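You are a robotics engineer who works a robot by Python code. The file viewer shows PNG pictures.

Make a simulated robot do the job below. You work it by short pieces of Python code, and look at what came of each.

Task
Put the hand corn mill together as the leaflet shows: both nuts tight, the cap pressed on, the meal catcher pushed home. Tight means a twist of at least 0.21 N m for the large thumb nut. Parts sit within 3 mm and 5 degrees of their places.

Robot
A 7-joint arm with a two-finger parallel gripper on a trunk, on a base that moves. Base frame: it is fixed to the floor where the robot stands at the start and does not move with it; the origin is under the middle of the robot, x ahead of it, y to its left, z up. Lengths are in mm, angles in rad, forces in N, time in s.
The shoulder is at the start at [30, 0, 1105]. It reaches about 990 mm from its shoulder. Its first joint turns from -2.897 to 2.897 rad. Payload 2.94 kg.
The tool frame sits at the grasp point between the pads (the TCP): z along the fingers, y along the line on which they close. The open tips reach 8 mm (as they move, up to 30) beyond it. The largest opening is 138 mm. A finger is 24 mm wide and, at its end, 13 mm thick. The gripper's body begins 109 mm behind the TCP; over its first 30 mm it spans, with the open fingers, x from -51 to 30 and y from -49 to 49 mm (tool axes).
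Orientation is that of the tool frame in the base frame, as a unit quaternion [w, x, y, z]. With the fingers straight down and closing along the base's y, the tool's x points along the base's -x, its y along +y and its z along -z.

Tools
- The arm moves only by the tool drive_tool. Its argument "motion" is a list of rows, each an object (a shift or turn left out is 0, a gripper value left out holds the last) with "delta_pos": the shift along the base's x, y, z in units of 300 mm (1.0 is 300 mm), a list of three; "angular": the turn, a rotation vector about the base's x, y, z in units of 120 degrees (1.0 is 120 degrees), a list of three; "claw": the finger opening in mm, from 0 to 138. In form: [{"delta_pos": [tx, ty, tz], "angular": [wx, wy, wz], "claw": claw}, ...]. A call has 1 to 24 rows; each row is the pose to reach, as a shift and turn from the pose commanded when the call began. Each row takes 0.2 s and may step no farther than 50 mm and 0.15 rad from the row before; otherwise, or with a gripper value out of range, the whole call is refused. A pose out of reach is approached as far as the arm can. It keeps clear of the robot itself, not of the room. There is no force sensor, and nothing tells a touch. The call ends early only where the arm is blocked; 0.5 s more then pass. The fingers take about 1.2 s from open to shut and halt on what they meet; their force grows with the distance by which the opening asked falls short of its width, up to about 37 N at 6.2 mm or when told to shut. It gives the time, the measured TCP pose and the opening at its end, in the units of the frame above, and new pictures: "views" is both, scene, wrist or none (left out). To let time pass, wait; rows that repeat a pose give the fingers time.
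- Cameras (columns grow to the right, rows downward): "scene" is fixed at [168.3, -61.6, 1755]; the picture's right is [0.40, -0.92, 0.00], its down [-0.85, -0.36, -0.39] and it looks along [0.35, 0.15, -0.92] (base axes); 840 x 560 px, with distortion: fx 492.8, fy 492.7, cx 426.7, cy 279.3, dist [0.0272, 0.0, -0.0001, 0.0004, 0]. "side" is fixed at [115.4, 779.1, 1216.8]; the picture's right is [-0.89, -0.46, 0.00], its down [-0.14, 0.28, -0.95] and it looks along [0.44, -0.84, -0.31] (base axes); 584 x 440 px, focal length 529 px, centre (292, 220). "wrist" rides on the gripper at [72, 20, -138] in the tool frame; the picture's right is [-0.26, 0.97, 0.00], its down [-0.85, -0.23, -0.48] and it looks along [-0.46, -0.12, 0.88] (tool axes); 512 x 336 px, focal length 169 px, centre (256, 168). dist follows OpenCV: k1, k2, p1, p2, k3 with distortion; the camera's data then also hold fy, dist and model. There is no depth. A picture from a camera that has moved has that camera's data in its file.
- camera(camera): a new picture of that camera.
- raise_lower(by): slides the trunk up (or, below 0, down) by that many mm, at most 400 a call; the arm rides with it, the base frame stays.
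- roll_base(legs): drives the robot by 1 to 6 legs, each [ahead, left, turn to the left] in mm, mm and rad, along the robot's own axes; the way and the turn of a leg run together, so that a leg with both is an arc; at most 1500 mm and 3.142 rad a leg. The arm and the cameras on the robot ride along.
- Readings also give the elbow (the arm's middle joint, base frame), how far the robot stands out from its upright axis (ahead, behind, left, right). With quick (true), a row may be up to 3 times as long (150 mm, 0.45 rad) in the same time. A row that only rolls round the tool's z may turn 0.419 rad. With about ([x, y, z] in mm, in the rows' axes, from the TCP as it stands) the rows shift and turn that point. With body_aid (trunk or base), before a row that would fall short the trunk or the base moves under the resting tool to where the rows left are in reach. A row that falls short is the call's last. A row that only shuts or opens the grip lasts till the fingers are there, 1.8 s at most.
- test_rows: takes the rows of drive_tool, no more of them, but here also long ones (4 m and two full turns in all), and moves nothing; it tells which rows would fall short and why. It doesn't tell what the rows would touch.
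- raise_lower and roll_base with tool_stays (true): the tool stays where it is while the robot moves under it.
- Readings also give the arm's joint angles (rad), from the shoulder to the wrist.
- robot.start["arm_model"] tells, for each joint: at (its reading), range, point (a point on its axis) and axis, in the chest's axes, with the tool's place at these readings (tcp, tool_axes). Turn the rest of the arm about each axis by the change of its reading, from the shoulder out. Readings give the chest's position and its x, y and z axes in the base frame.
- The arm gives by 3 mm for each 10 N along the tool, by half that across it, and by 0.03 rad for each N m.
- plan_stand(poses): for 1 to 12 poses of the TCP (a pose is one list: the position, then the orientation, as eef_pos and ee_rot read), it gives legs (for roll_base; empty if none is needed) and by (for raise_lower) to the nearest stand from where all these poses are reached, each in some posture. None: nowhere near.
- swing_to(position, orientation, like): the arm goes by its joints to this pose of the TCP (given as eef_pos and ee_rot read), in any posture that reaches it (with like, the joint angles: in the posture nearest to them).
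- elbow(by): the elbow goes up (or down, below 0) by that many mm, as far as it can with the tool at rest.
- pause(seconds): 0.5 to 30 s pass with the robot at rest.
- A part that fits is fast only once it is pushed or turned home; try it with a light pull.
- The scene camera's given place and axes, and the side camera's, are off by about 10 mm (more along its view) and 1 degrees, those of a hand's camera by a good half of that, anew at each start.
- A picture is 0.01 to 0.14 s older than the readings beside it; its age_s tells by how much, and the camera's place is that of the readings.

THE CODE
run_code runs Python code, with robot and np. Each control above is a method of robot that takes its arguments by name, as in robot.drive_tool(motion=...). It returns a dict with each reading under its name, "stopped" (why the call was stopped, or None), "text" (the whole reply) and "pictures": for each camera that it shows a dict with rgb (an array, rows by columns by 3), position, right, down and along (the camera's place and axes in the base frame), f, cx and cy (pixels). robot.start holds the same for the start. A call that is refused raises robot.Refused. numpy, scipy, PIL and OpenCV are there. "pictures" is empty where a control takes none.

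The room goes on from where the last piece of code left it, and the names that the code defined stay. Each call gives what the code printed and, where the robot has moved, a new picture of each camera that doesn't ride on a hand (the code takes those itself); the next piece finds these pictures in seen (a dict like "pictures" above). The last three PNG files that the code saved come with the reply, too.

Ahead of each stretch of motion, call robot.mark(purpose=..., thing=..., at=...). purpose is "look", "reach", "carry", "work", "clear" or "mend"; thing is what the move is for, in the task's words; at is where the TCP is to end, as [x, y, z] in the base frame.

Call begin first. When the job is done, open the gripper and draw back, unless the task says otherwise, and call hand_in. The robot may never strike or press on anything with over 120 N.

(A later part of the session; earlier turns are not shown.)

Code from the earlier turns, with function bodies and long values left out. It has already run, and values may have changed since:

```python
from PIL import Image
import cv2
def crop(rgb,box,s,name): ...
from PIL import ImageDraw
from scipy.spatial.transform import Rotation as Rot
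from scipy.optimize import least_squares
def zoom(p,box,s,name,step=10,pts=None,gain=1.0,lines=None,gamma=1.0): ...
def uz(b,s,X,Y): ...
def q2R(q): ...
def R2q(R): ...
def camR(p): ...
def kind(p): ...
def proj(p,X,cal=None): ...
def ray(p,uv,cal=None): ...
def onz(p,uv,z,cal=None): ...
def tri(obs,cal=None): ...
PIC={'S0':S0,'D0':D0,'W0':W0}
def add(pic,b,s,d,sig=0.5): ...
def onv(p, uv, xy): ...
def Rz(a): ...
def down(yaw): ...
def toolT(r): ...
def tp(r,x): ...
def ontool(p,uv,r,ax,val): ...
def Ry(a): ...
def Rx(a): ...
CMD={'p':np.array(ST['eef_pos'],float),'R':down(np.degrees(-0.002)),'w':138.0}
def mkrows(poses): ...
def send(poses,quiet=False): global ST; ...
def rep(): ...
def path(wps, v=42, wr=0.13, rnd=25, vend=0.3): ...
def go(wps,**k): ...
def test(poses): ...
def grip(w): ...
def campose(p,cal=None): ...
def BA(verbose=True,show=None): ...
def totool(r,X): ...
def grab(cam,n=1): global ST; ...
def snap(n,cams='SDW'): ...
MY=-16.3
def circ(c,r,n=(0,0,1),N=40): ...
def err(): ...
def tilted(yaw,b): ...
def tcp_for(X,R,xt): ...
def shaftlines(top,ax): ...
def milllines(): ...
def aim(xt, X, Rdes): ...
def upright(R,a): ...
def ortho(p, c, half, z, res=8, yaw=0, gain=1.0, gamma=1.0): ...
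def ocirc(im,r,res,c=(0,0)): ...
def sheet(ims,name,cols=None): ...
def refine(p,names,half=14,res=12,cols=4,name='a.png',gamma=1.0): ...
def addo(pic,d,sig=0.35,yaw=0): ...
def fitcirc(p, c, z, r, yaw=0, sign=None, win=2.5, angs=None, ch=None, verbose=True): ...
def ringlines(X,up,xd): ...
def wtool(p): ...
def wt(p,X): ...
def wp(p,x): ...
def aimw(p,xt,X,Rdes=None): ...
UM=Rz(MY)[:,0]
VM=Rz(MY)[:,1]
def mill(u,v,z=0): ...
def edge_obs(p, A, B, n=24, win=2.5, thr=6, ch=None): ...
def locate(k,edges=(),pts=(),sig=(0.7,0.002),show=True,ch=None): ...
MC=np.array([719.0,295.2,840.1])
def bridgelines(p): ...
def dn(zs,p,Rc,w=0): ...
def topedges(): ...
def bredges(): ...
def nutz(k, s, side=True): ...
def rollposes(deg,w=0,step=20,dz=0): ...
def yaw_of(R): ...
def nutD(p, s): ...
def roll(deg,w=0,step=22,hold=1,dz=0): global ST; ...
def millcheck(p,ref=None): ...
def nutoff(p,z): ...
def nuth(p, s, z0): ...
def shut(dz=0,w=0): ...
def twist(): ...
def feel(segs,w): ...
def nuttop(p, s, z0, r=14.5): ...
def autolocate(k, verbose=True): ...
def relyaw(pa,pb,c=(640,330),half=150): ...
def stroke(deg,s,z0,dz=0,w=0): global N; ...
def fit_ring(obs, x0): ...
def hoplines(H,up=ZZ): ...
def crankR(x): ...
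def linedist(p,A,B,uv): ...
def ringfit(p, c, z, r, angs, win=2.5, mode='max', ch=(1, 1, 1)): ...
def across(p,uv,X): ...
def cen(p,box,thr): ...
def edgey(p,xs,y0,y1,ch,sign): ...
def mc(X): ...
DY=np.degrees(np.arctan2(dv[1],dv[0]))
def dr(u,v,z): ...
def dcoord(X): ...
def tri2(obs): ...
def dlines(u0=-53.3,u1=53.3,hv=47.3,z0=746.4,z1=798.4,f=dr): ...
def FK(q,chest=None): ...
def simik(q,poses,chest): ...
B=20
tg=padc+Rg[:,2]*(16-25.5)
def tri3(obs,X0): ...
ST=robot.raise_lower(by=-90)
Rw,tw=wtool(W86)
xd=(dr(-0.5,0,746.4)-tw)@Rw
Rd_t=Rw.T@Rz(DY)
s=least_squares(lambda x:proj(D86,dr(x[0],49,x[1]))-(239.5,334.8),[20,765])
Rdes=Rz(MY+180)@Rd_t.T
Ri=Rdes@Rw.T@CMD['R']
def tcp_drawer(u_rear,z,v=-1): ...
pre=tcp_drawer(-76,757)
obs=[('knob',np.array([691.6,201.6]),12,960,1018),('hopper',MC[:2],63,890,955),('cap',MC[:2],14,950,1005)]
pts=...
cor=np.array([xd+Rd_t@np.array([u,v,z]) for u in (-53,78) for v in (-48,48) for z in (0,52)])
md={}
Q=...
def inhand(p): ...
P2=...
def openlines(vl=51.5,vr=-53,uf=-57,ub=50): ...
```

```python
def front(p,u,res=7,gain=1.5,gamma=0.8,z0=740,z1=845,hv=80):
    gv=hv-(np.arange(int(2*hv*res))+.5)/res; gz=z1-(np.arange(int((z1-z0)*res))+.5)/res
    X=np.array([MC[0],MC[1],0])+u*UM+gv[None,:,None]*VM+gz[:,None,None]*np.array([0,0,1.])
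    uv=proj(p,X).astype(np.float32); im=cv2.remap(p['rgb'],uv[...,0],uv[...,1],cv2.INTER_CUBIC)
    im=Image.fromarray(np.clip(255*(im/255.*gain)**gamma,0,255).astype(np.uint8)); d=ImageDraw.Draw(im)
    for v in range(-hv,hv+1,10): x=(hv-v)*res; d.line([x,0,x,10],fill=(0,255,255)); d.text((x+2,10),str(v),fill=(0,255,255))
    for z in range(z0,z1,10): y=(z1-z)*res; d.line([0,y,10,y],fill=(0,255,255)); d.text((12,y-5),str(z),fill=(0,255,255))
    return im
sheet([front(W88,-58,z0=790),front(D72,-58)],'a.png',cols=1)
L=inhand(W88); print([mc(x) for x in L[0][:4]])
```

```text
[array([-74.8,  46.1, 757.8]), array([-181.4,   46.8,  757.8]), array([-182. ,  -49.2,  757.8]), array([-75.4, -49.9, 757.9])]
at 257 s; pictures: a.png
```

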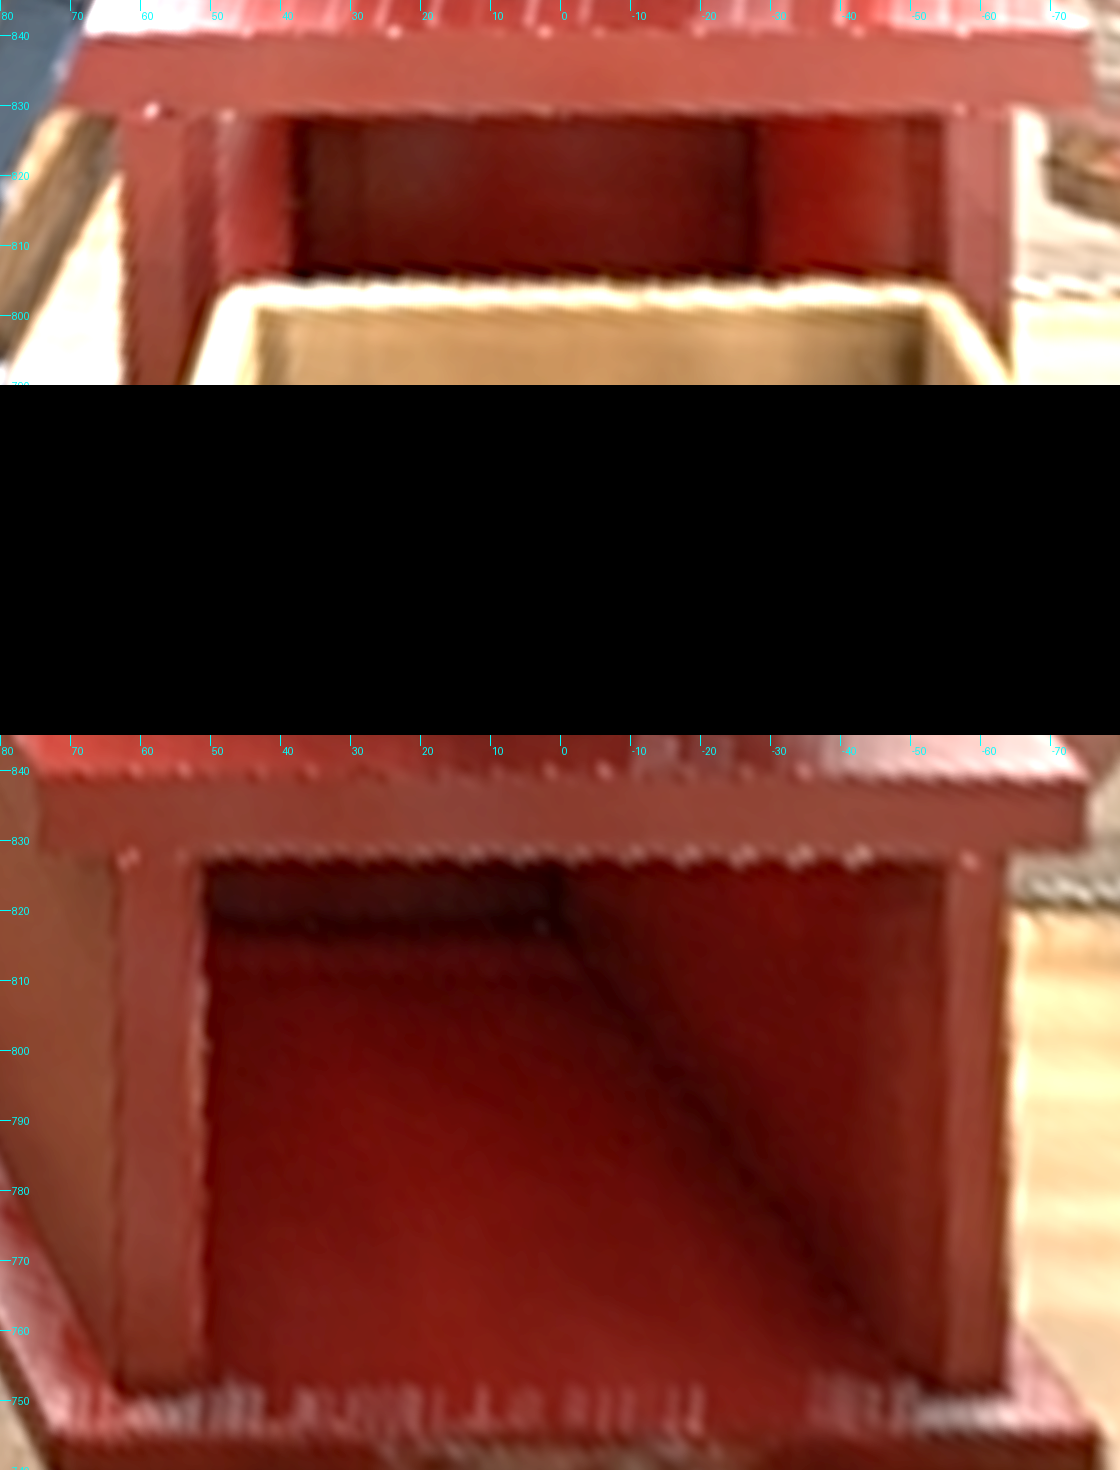

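```python
Ri2=Rz(0.3)@Ri
p0=CMD['p']+0.55*VM
P=path([(p0+12*UM+[0,0,-4],Ri2,86),(p0+65*UM+[0,0,-6],Ri2,86),(p0+83*UM+[0,0,-8.3],Ri2,86)],v=14,rnd=10)
print(len(P)); send(P)
snap(89)
print([mc(x) for x in inhand(W89)[0][:4]],millcheck(D89))
zoom(W89,(156,100,376,290),5,'a.png',step=20,lines=[proj(W89,l) for l in inhand(W89)[1:2]])
zoom(D89,(15,230,215,440),5,'b.png',step=20,gain=1.3,gamma=0.85)
```

```text
8
t 258.5 pos [637.3 318.4 791.5] err [-1.8  1.   1.8] rot err deg [-0.11 -0.11 -0.01] w 97.0 q [-0.485, 0.424, -0.206, 2.189, -0.428, 0.265, 0.988]
t 258.5 pos [637.3 318.4 791.5] err [-1.8  1.   1.8] rot err deg [-0.11 -0.11 -0.01] w 97.0 q [-0.485, 0.424, -0.206, 2.189, -0.428, 0.265, 0.988]
[array([  6.3,  48.7, 752.5]), array([-100.3,   48.5,  751.6]), array([-100.2,  -47.5,  751.5]), array([  6.4, -47.3, 752.5])] [[-7.860000133514404, -3.4000000953674316], [nan, nan]]
at 259 s; pictures: scene, side, a.png, b.png
```

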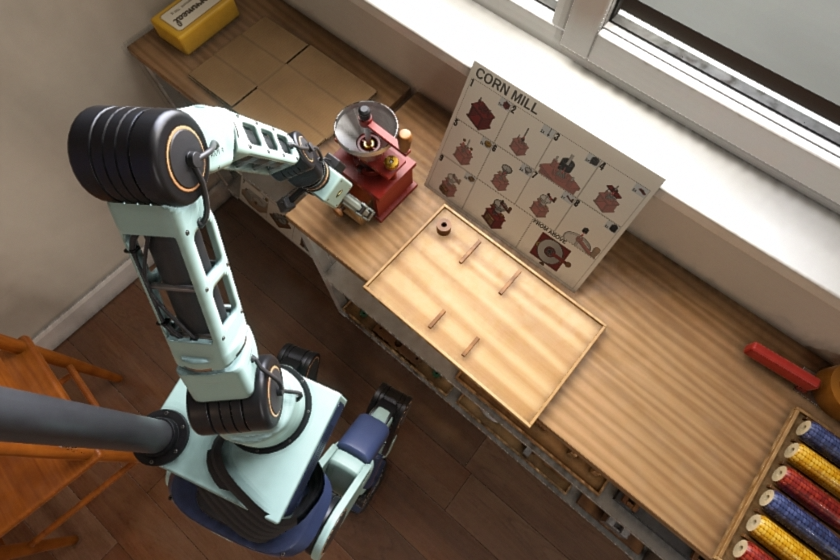

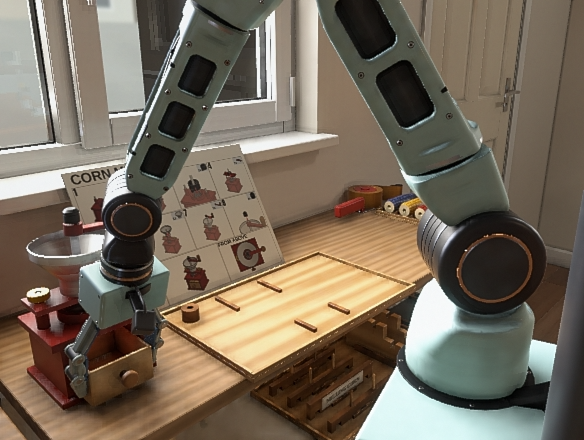

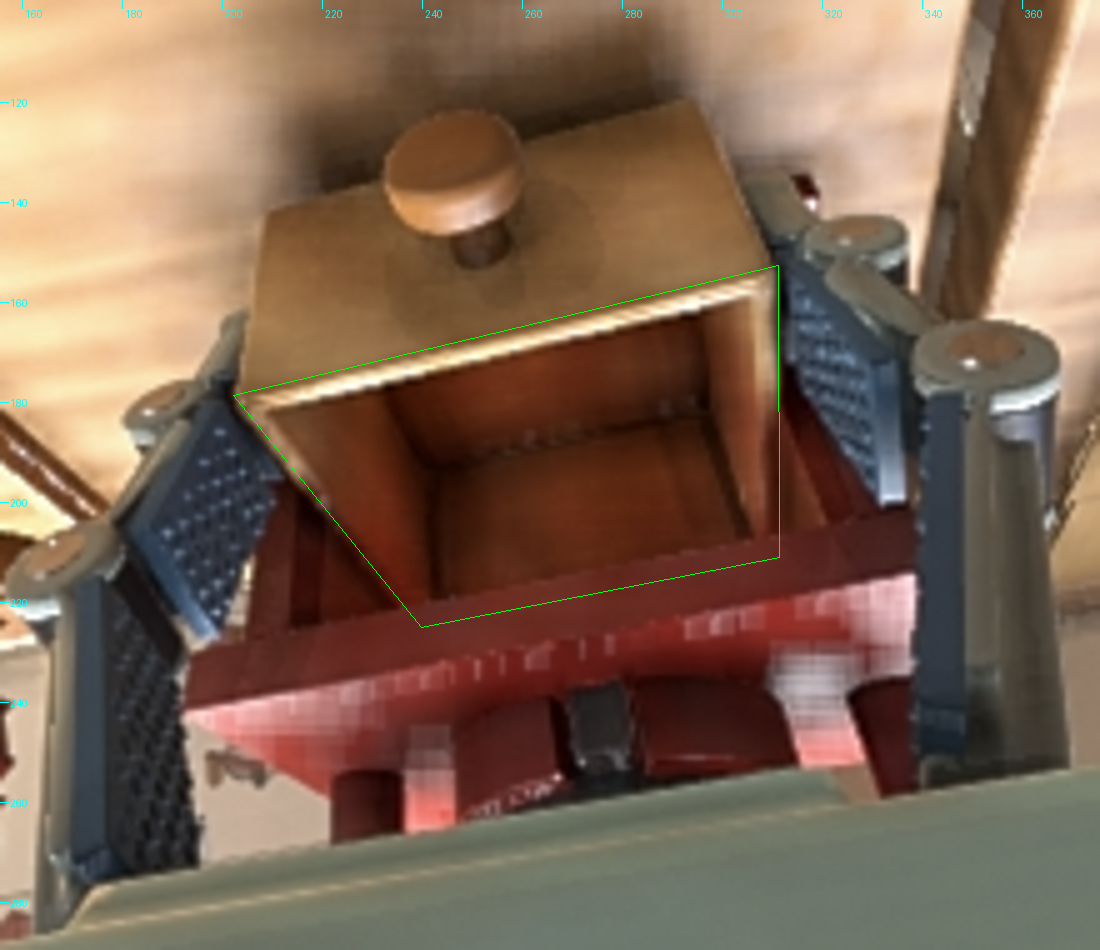

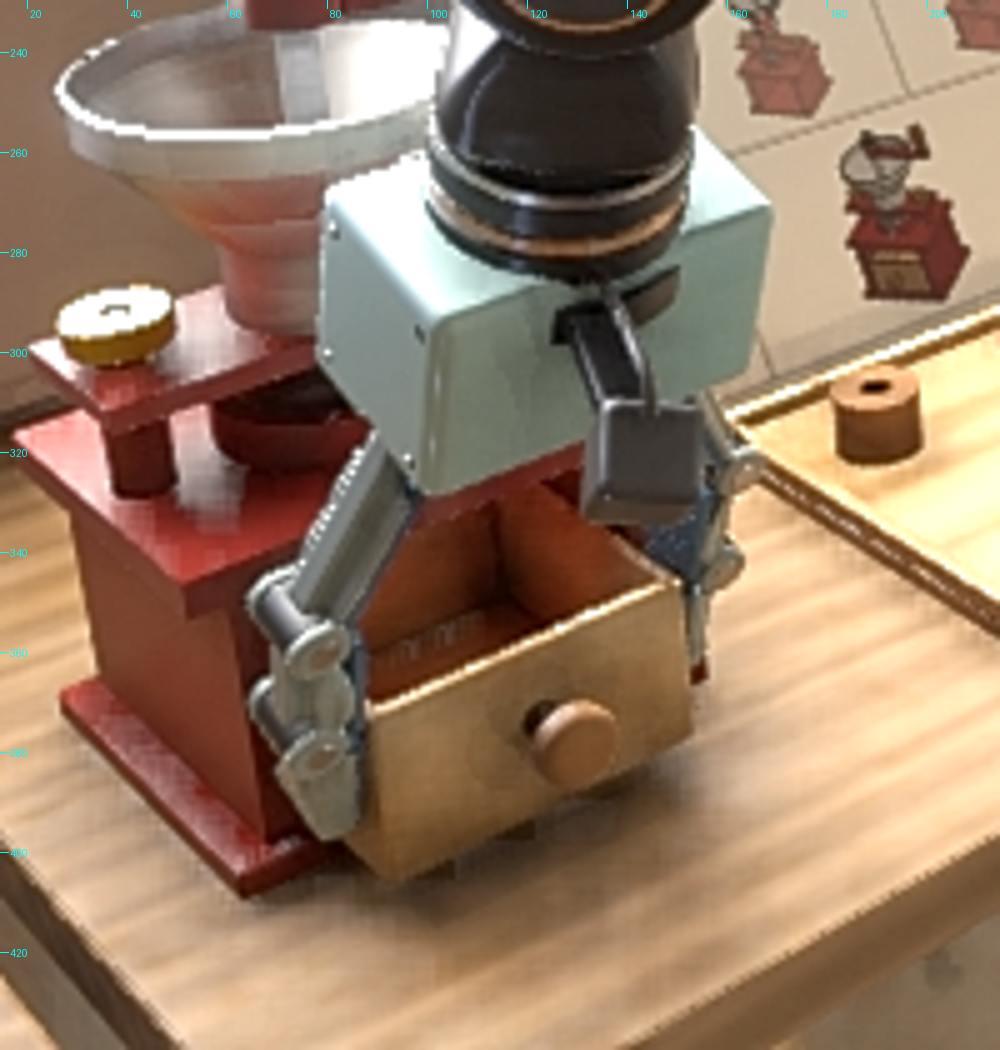

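```python
p=CMD['p']+[0,0,-2.2]; Rc=CMD['R']
send([(p,Rc,86),(p,Rc,110)],True)
robot.mark(purpose="reach",thing="meal catcher's knob",at=(p-43*UM+[0,0,5]).round(1).tolist())
pk=p-44.5*UM+[0,0,5.5]
send([(p-8*UM+[0,0,1],Rc,110),(p-24*UM+[0,0,3],Rc,110),(p-39*UM+[0,0,5],Rc,108),(pk,Rc,85),(pk,Rc,40)])
snap(90)
zoom(W90,(176,90,356,260),5.5,'a.png',step=20)
zoom(D90,(15,270,215,440),5.5,'b.png',step=20,gain=1.3,gamma=0.85)
```

```text
t 261.2 pos [596.2 329.6 791.5] err [-0.2 -0.3 -1.5] rot err deg [-0.09 -0.11 -0.12] w 40.1 q [-0.653, 0.365, -0.309, 2.307, -0.475, 0.23, 1.107]
t 261.2 pos [596.2 329.6 791.5] err [-0.2 -0.3 -1.5] rot err deg [-0.09 -0.11 -0.12] w 40.1 q [-0.653, 0.365, -0.309, 2.307, -0.475, 0.23, 1.107]
at 261 s; pictures: scene, side, a.png, b.png
```

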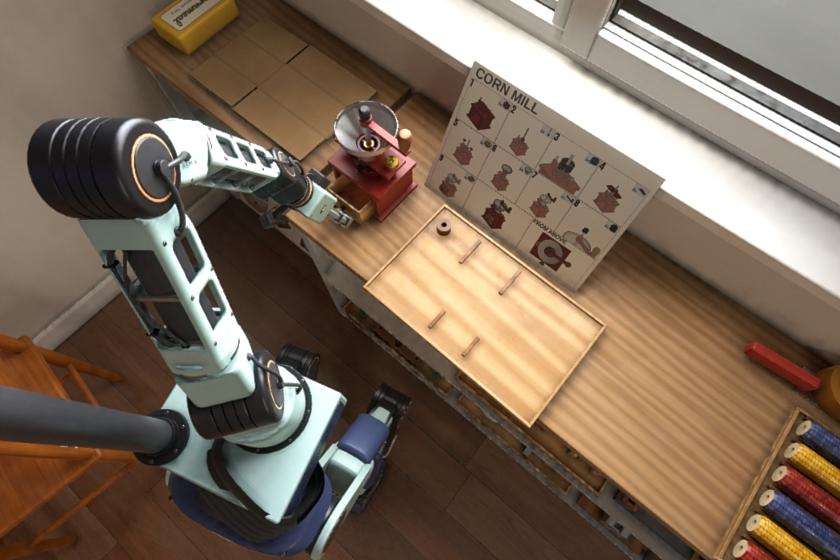

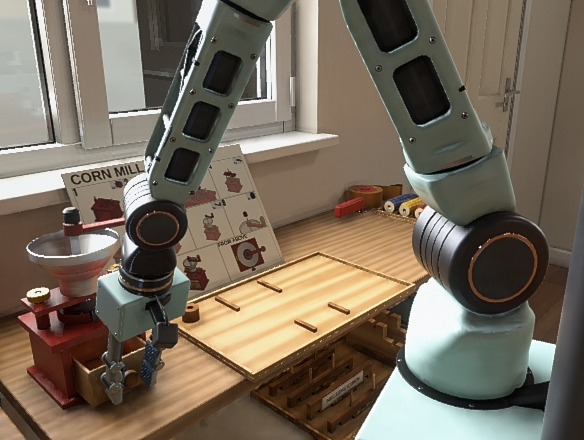

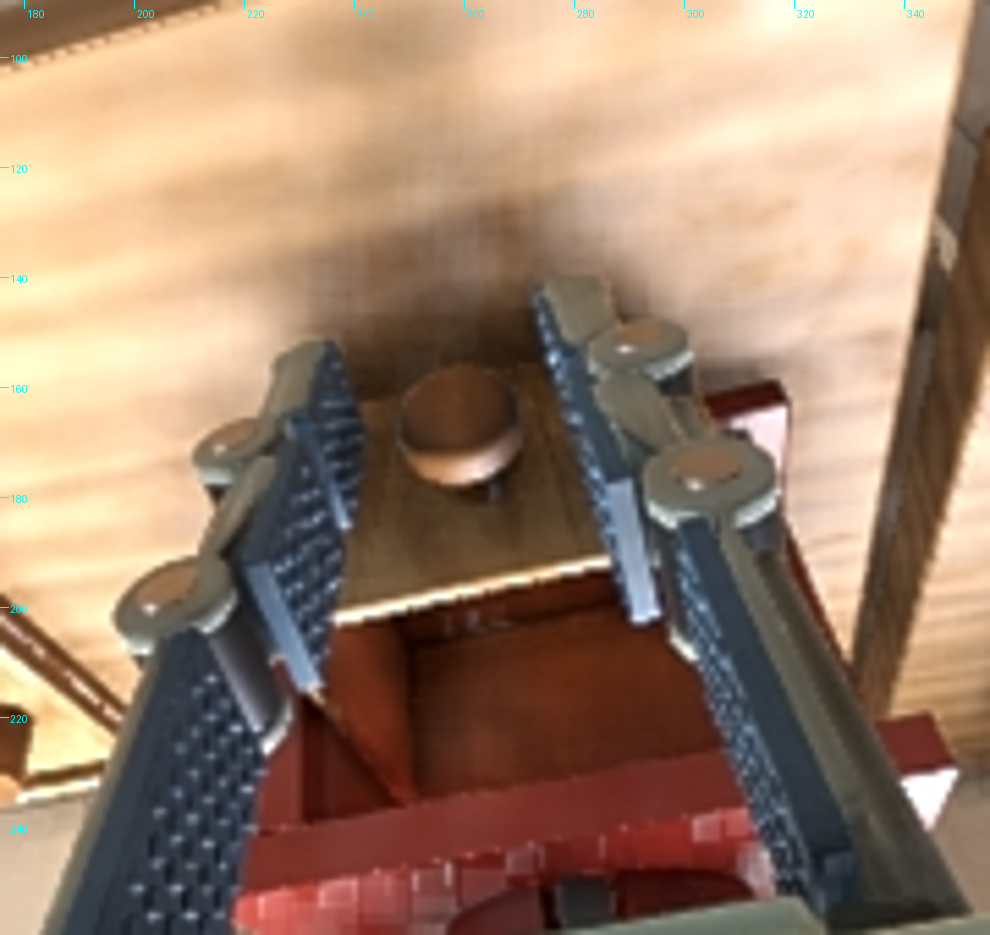

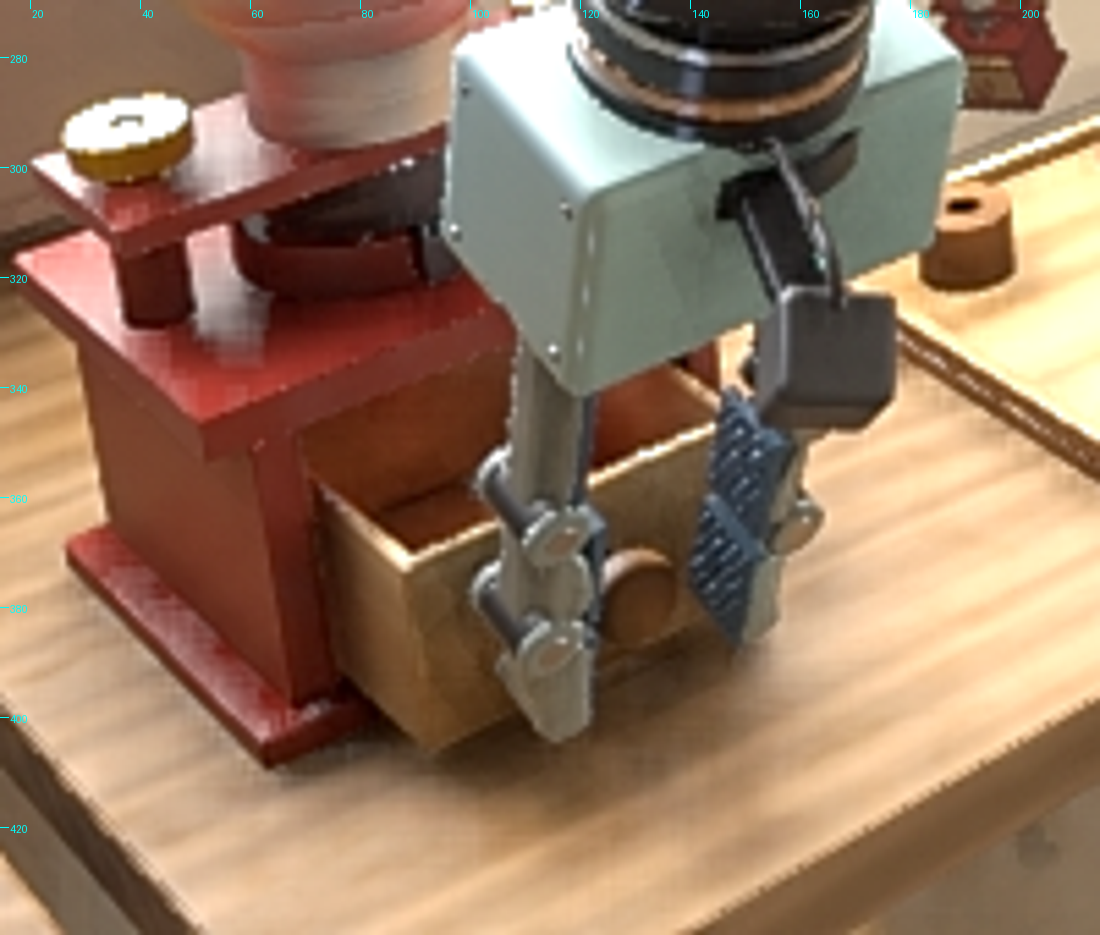

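```python
s=least_squares(lambda X:np.concatenate([proj(W90,X)-(259.0,167.0),proj(D90,X)-(129.5,378.0)]),mill(-118,0)-[0,0,60]); K=s.x; print(mc(K),s.fun.round(1),wt(W90,K).round(1))
b=(15,270)
print('top-left front corner',mc(onz(D90,uz(b,5.5,412,571),801.3)),'bottom',mc(onz(D90,uz(b,5.5,430,753),749.3)))
def dm(uf,v0=0,z0=749.3): return dlines(hv=48,f=lambda u,v,z: mill(uf+53.3-u,v0-v)+[0,0,z-746.4+z0-MC[2]])
sheet([zoom(D90,(55,325,165,415),8,None,lines=[proj(D90,l) for l in dm(-101)]),zoom(S90,(315,165,395,235),10,None,lines=[proj(S90,l) for l in dm(-101)[1:2]])],'a.png')
```

```text
[-117.3   -0.7  781.3] [-0.3 -0.5 -0.5 -0.5] [-5.3  0.5 14.3]
top-left front corner [-97.3  44.7 801.3] bottom [-97.4  46.8 749.3]
at 261 s; pictures: a.png
```

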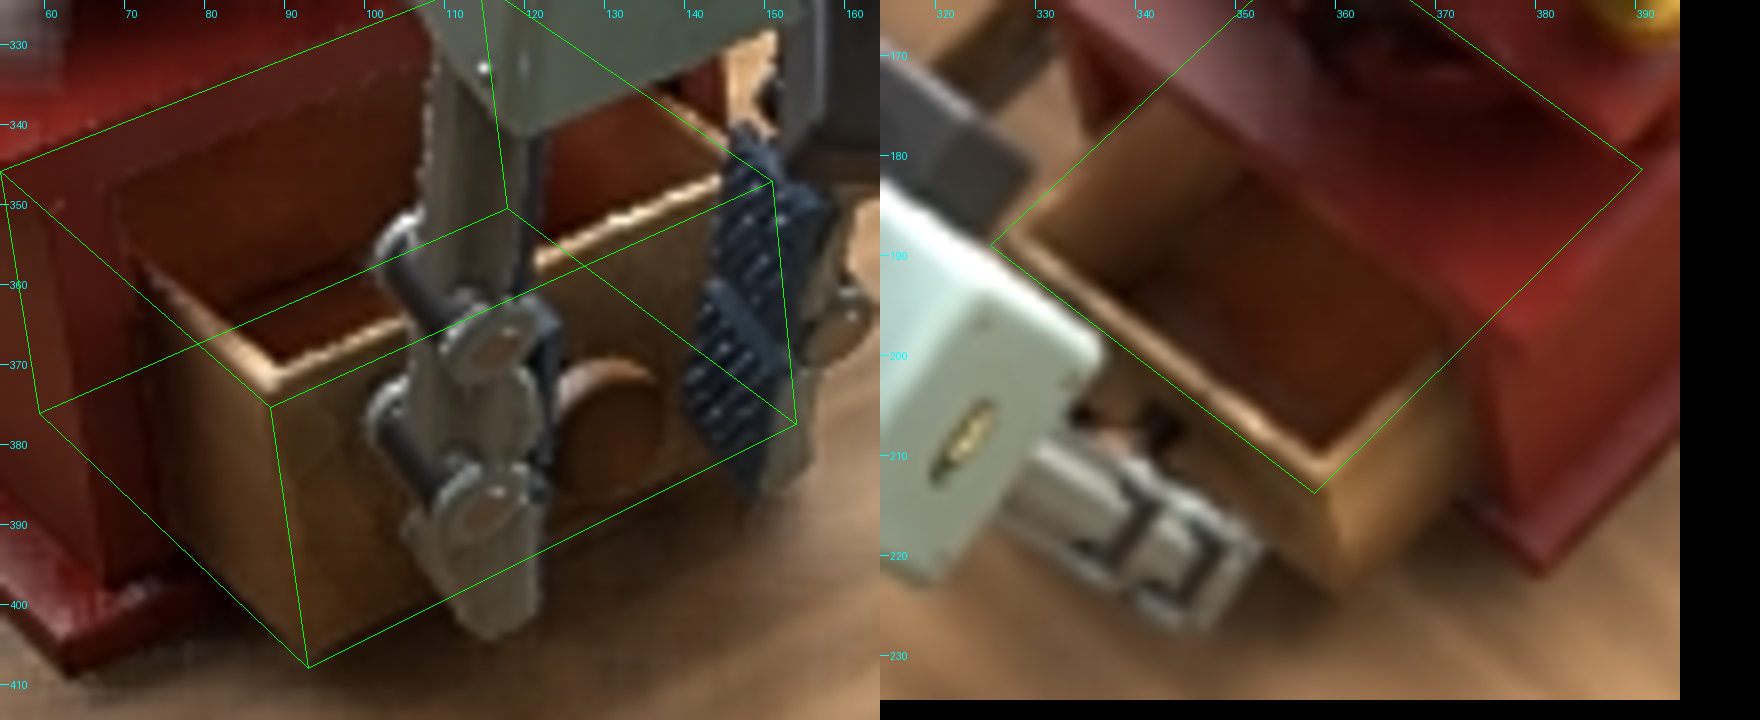

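```python
pk=CMD['p'].copy(); Rc=CMD['R']
robot.mark(purpose="work",thing="meal catcher, pushed home",at=(pk+44*UM).round(1).tolist())
send([(pk,Rc,14)]+[(pk+d*UM,Rc,14) for d in (4,12,21,29,35,39,41.5)])
snap(91); print('err u',err()@UM)
zoom(W91,(176,110,376,280),5.5,'a.png',step=20,gain=1.3,gamma=0.85)
sheet([zoom(D91,(45,325,155,415),8,None,gain=1.4,gamma=0.8),zoom(S91,(325,160,405,230),10,None,gain=1.3,gamma=0.8)],'b.png')
```

```text
t 263.5 pos [636.  318.7 792.5] err [-0.2  0.5 -0.5] rot err deg [-0.19  0.02 -0.14] w 23.2 q [-0.497, 0.419, -0.216, 2.196, -0.419, 0.267, 0.983]
t 263.5 pos [636.  318.7 792.5] err [-0.2  0.5 -0.5] rot err deg [-0.19  0.02 -0.14] w 23.2 q [-0.497, 0.419, -0.216, 2.196, -0.419, 0.267, 0.983]
err u -0.31599470127184276
at 263 s; pictures: scene, side, a.png, b.png
```

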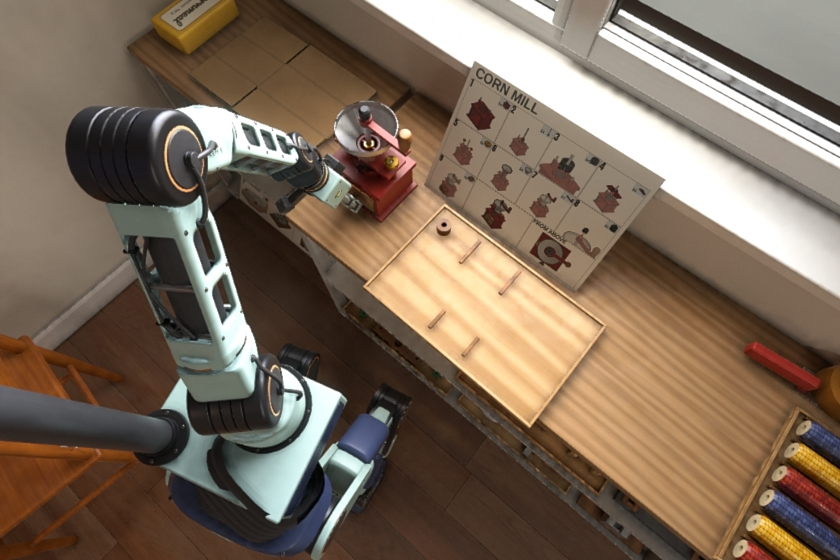

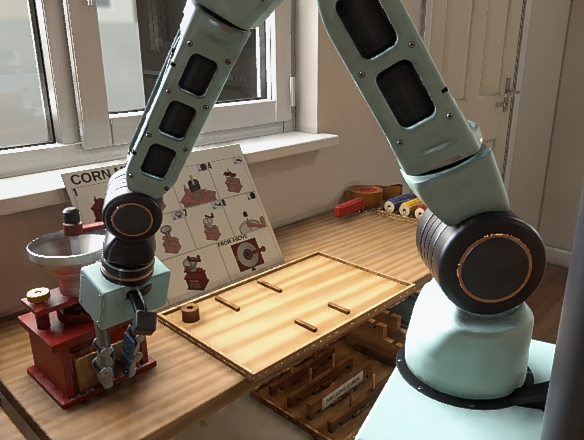

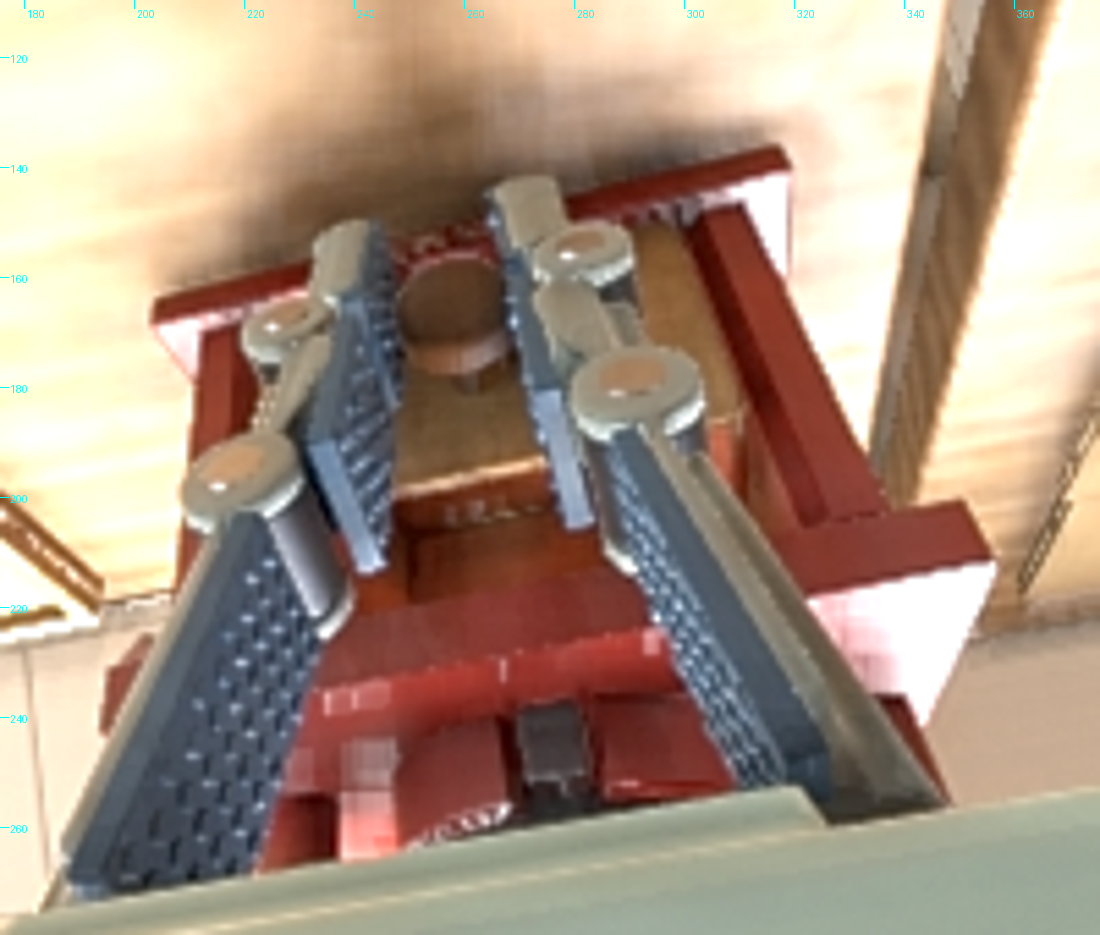

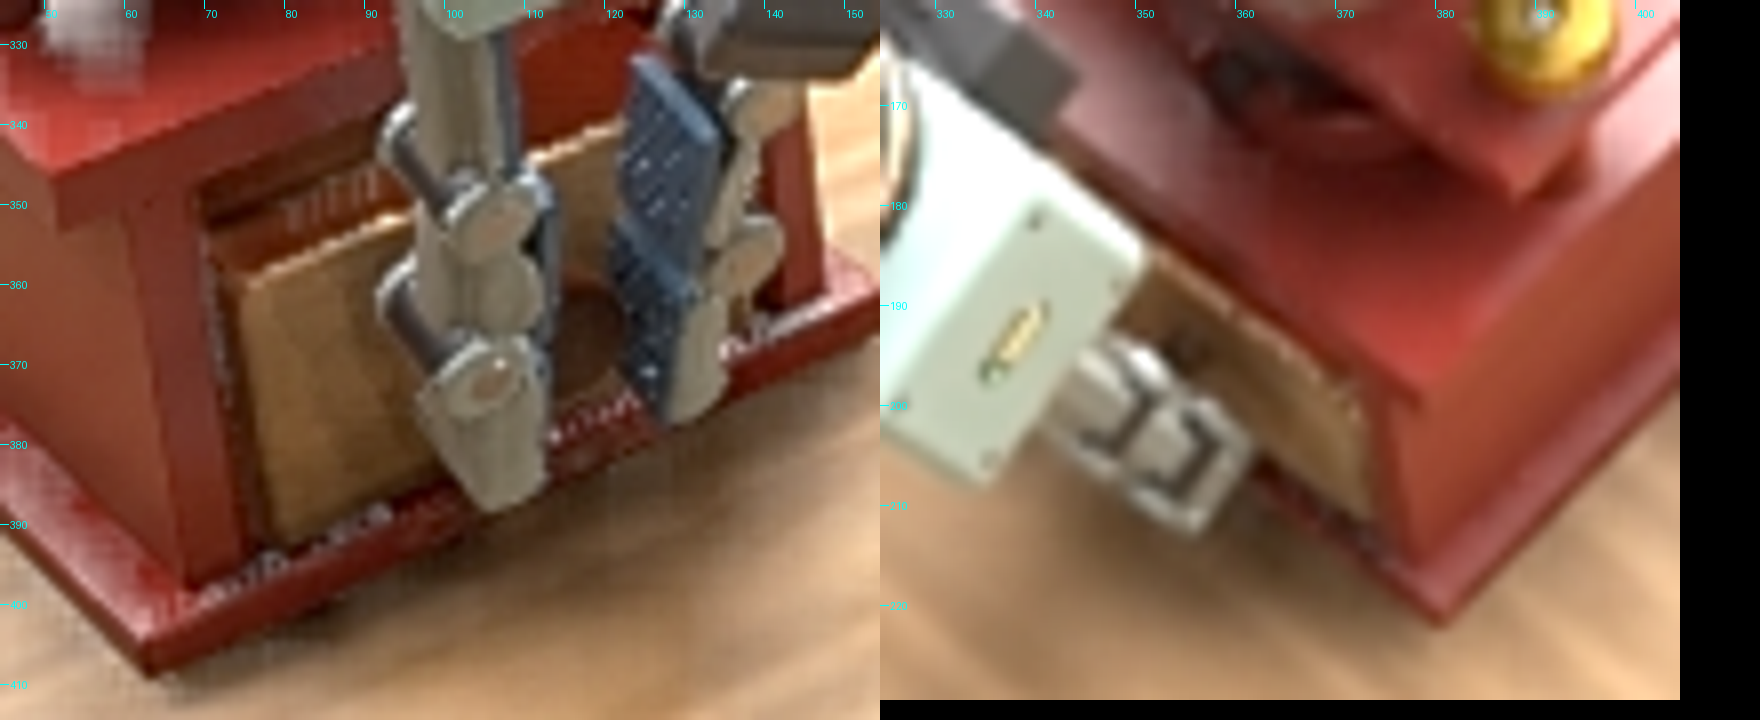

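```python
def shift(pa,pb,box):
    a=pa['rgb'][box[1]:box[3],box[0]:box[2]].astype(np.float32).mean(2); b=pb['rgb'][box[1]:box[3],box[0]:box[2]].astype(np.float32).mean(2)
    M=np.eye(2,3,dtype=np.float32)
    try: cc,M=cv2.findTransformECC(a,b,M,cv2.MOTION_TRANSLATION,(3,100,1e-6),None,1); return M[:,2].round(2)
    except Exception as e: return None
def st(k,ref=91):
    D,S=PIC['D%d'%k],PIC['S%d'%k]; Dr,Sr=PIC['D%d'%ref],PIC['S%d'%ref]
    print(k,'mill D',shift(Dr,D,(22,360,70,412)),'mill S',shift(Sr,S,(376,180,420,226)),'front top edge',shift(Dr,D,(72,351,90,366)),'bottom',shift(Dr,D,(76,382,92,396)),'err u',(err()@UM).round(1))
send([(pk+d*UM,Rc,14) for d in (43,44.5,46,47)])
snap(92); st(92)
sheet([zoom(D91,(55,335,115,412),11,None,gain=1.4,gamma=0.8),zoom(D92,(55,335,115,412),11,None,gain=1.4,gamma=0.8)],'b.png')
zoom(W92,(176,110,376,280),5.5,'a.png',step=20,gain=1.3,gamma=0.85)
```

```text
t 264.3 pos [637.8 317.6 792.6] err [-3.7  0.9 -0.4] rot err deg [-0.17  0.01 -0.26] w 23.2 q [-0.485, 0.422, -0.206, 2.185, -0.41, 0.274, 0.972]
t 264.3 pos [637.8 317.6 792.6] err [-3.7  0.9 -0.4] rot err deg [-0.17  0.01 -0.26] w 23.2 q [-0.485, 0.422, -0.206, 2.185, -0.41, 0.274, 0.972]
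92 mill D [-0.   -0.02] mill S [ 0.01 -0.01] front top edge [-0.68 -1.1 ] bottom [-0.02 -0.23] err u -3.8
at 264 s; pictures: scene, side, b.png, a.png
```

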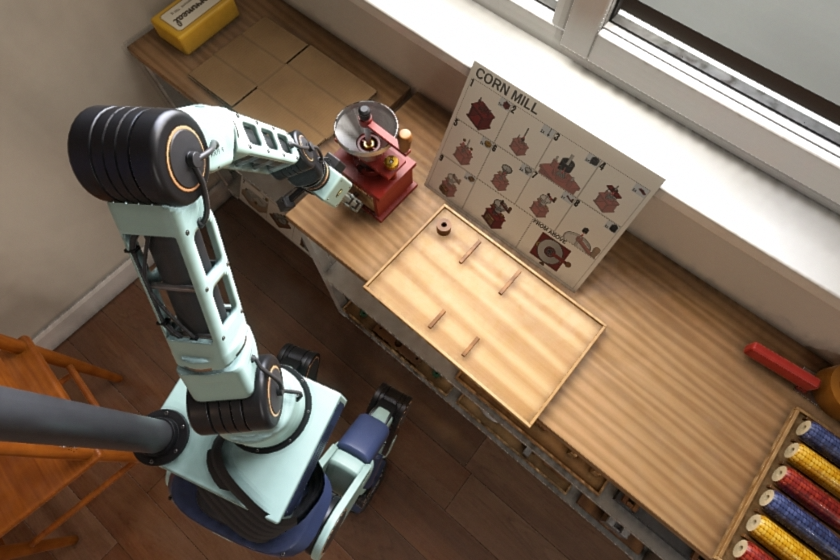

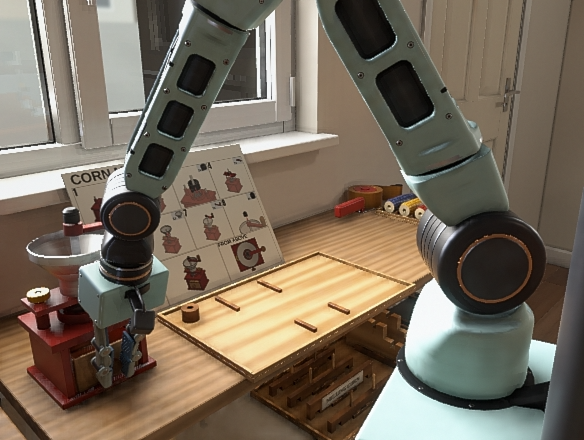

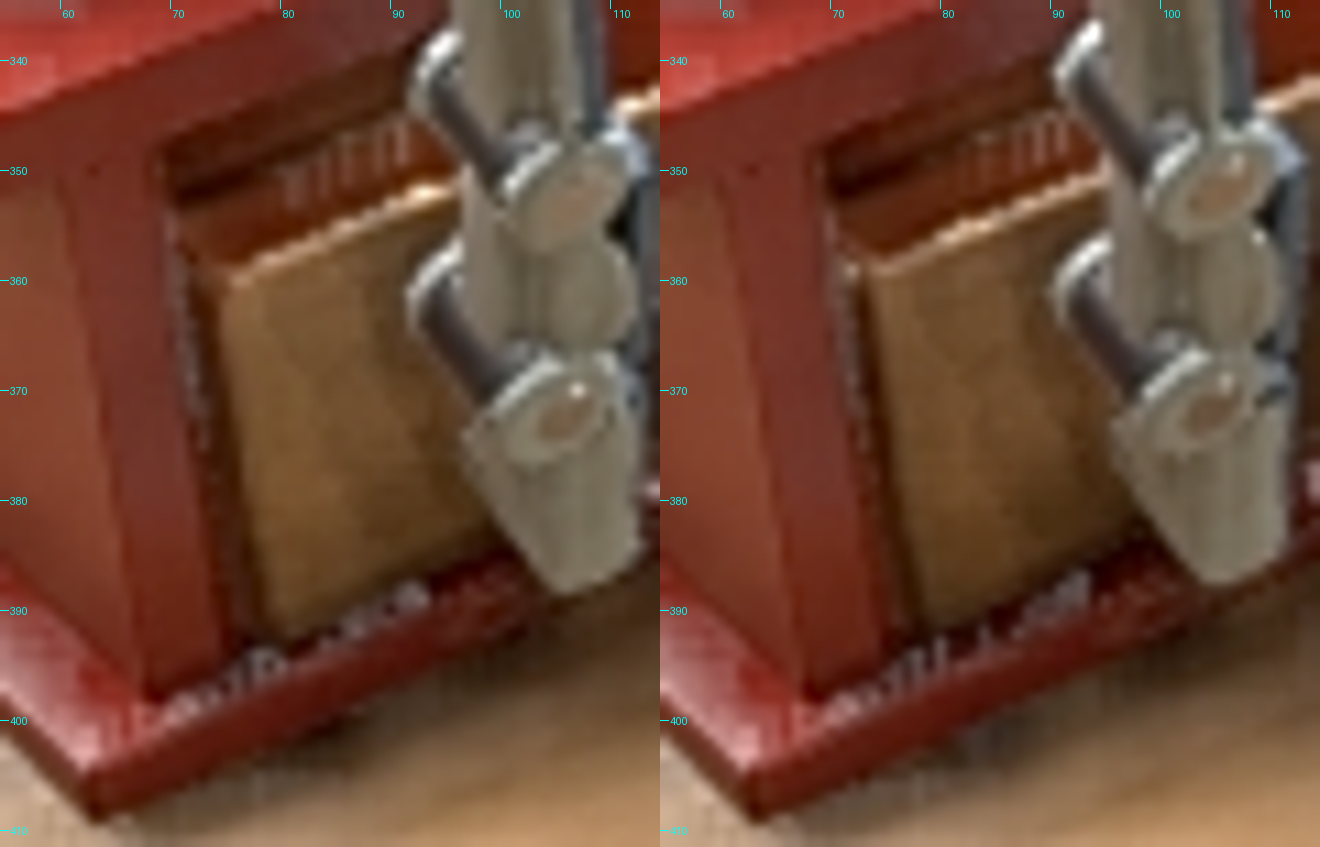

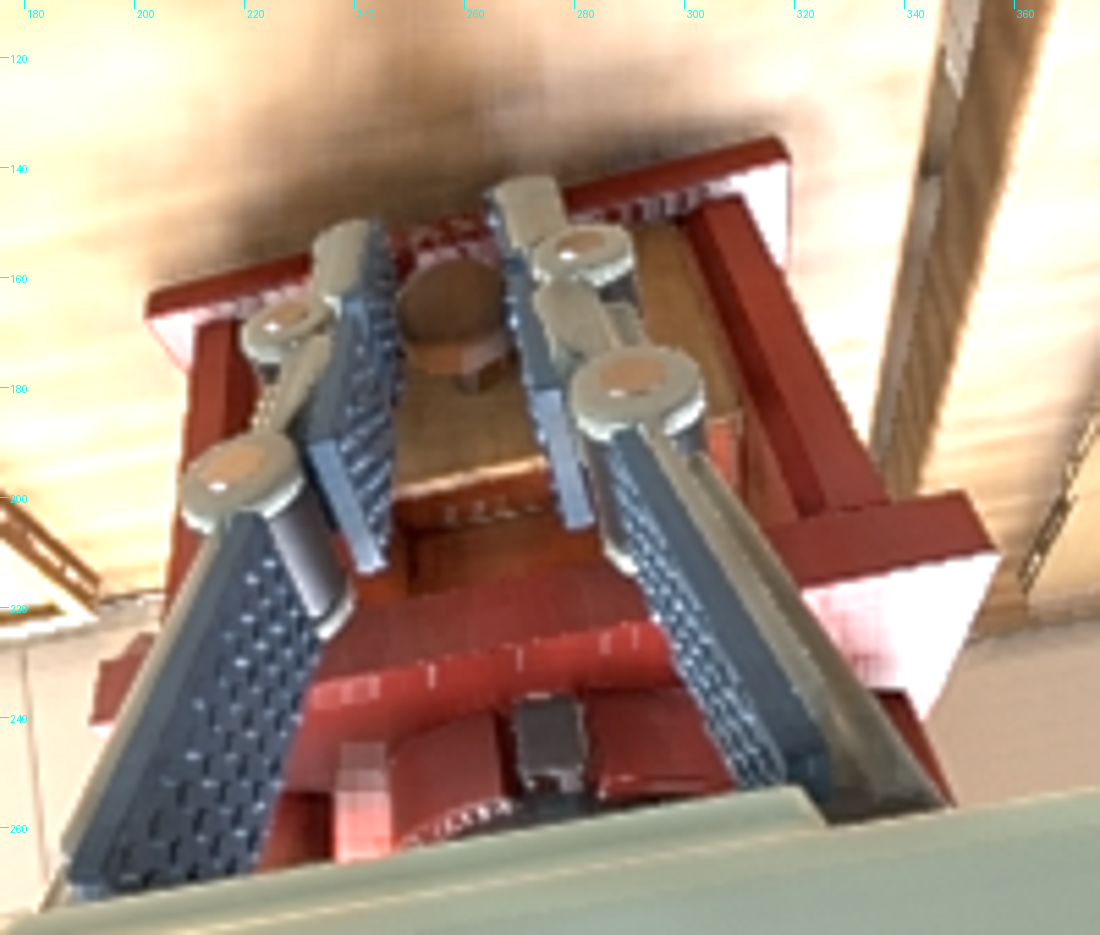

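```python
send([(pk+d*UM,Rc,14) for d in (48.5,49.5,49.5)])
snap(93); st(93,92)
send([(pk+d*UM,Rc,14) for d in (46,43.5,41.5,40.5)])
snap(94); st(94,92)
sheet([zoom(PIC['D%d'%k],(55,335,115,412),10,None,gain=1.4,gamma=0.8) for k in (92,93,94)],'b.png')
```

```text
t 265.1 pos [639.6 318.2 792.3] err [-4.3  2.2 -0.7] rot err deg [-0.08  0.12 -0.02] w 23.2 q [-0.475, 0.426, -0.197, 2.18, -0.407, 0.276, 0.962]
t 265.1 pos [639.6 318.2 792.3] err [-4.3  2.2 -0.7] rot err deg [-0.08  0.12 -0.02] w 23.2 q [-0.475, 0.426, -0.197, 2.18, -0.407, 0.276, 0.962]
93 mill D [-0.   -0.02] mill S [0.02 0.02] front top edge [-0.74  0.25] bottom [-0.35 -0.34] err u -4.7
t 266.1 pos [636.  318.9 792.1] err [ 0.8  0.4 -0.9] rot err deg [-0.13 -0.22 -0.01] w 23.2 q [-0.504, 0.419, -0.22, 2.197, -0.419, 0.264, 0.984]
t 266.1 pos [636.  318.9 792.1] err [ 0.8  0.4 -0.9] rot err deg [-0.13 -0.22 -0.01] w 23.2 q [-0.504, 0.419, -0.22, 2.197, -0.419, 0.264, 0.984]
94 mill D [0.02 0.01] mill S [0.02 0.02] front top edge [0.71 1.04] bottom [-0.11 -0.13] err u 0.6
at 266 s; pictures: scene, side, b.png
```

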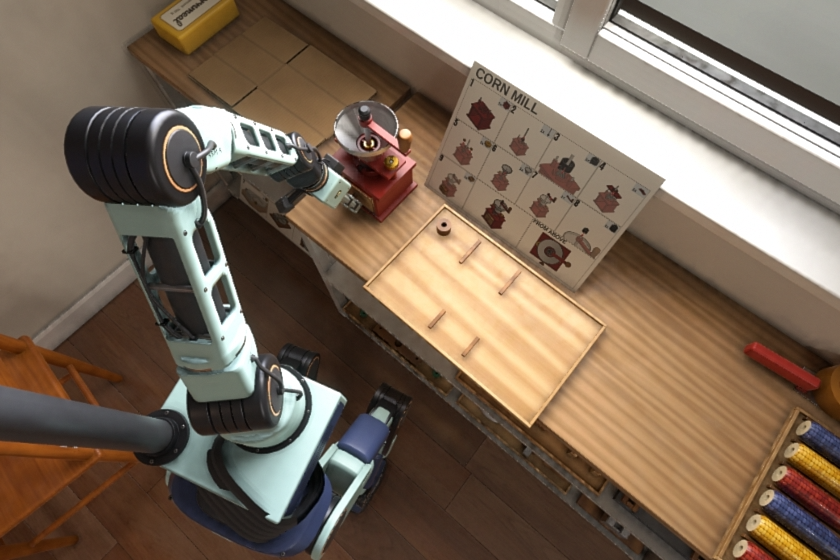

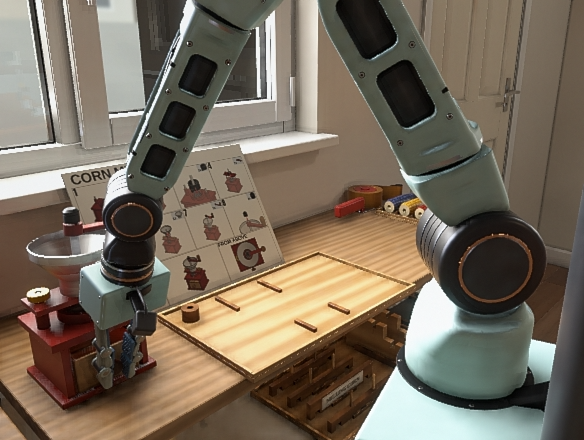

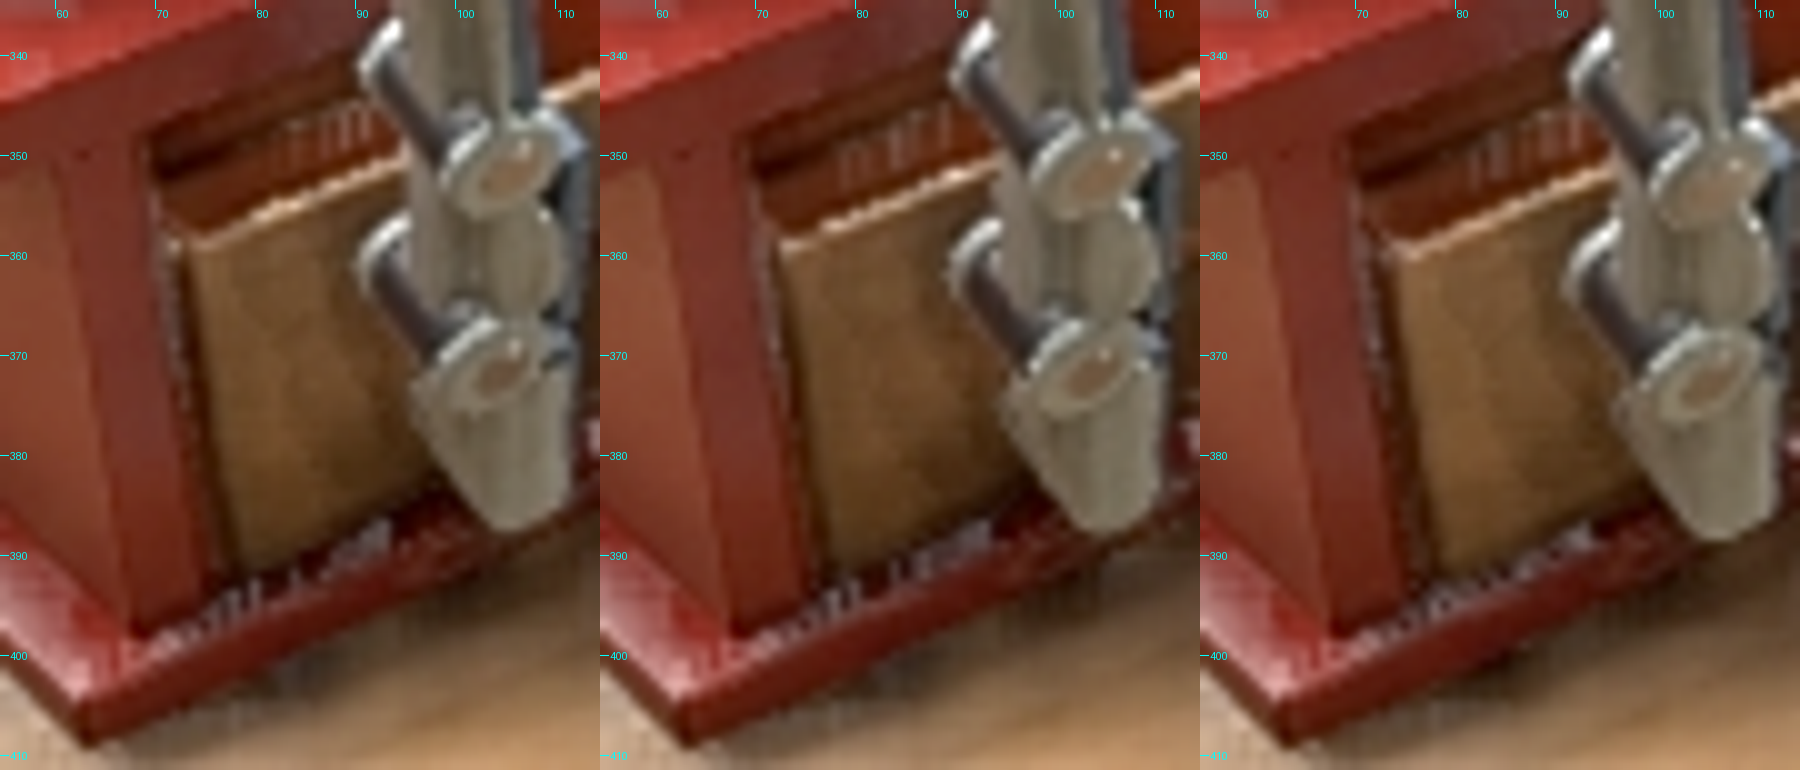

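```python
send([(pk+d*UM,Rc,14) for d in (39,37.5)])
snap(95); st(95,92)
sheet([zoom(PIC['D%d'%k],(55,335,115,412),10,None,gain=1.4,gamma=0.8) for k in (93,94,95)],'b.png')
```

```text
t 267.0 pos [632.1 319.9 792.7] err [-0.2  0.6 -0.3] rot err deg [-0.11 -0.11 -0.01] w 23.2 q [-0.515, 0.414, -0.227, 2.208, -0.421, 0.26, 0.993]
t 267.0 pos [632.1 319.9 792.7] err [-0.2  0.6 -0.3] rot err deg [-0.11 -0.11 -0.01] w 23.2 q [-0.515, 0.414, -0.227, 2.208, -0.421, 0.26, 0.993]
95 mill D [0.02 0.01] mill S [-0. -0.] front top edge None bottom [ 0.54 -0.46] err u -0.4
at 267 s; pictures: scene, side, b.png
```

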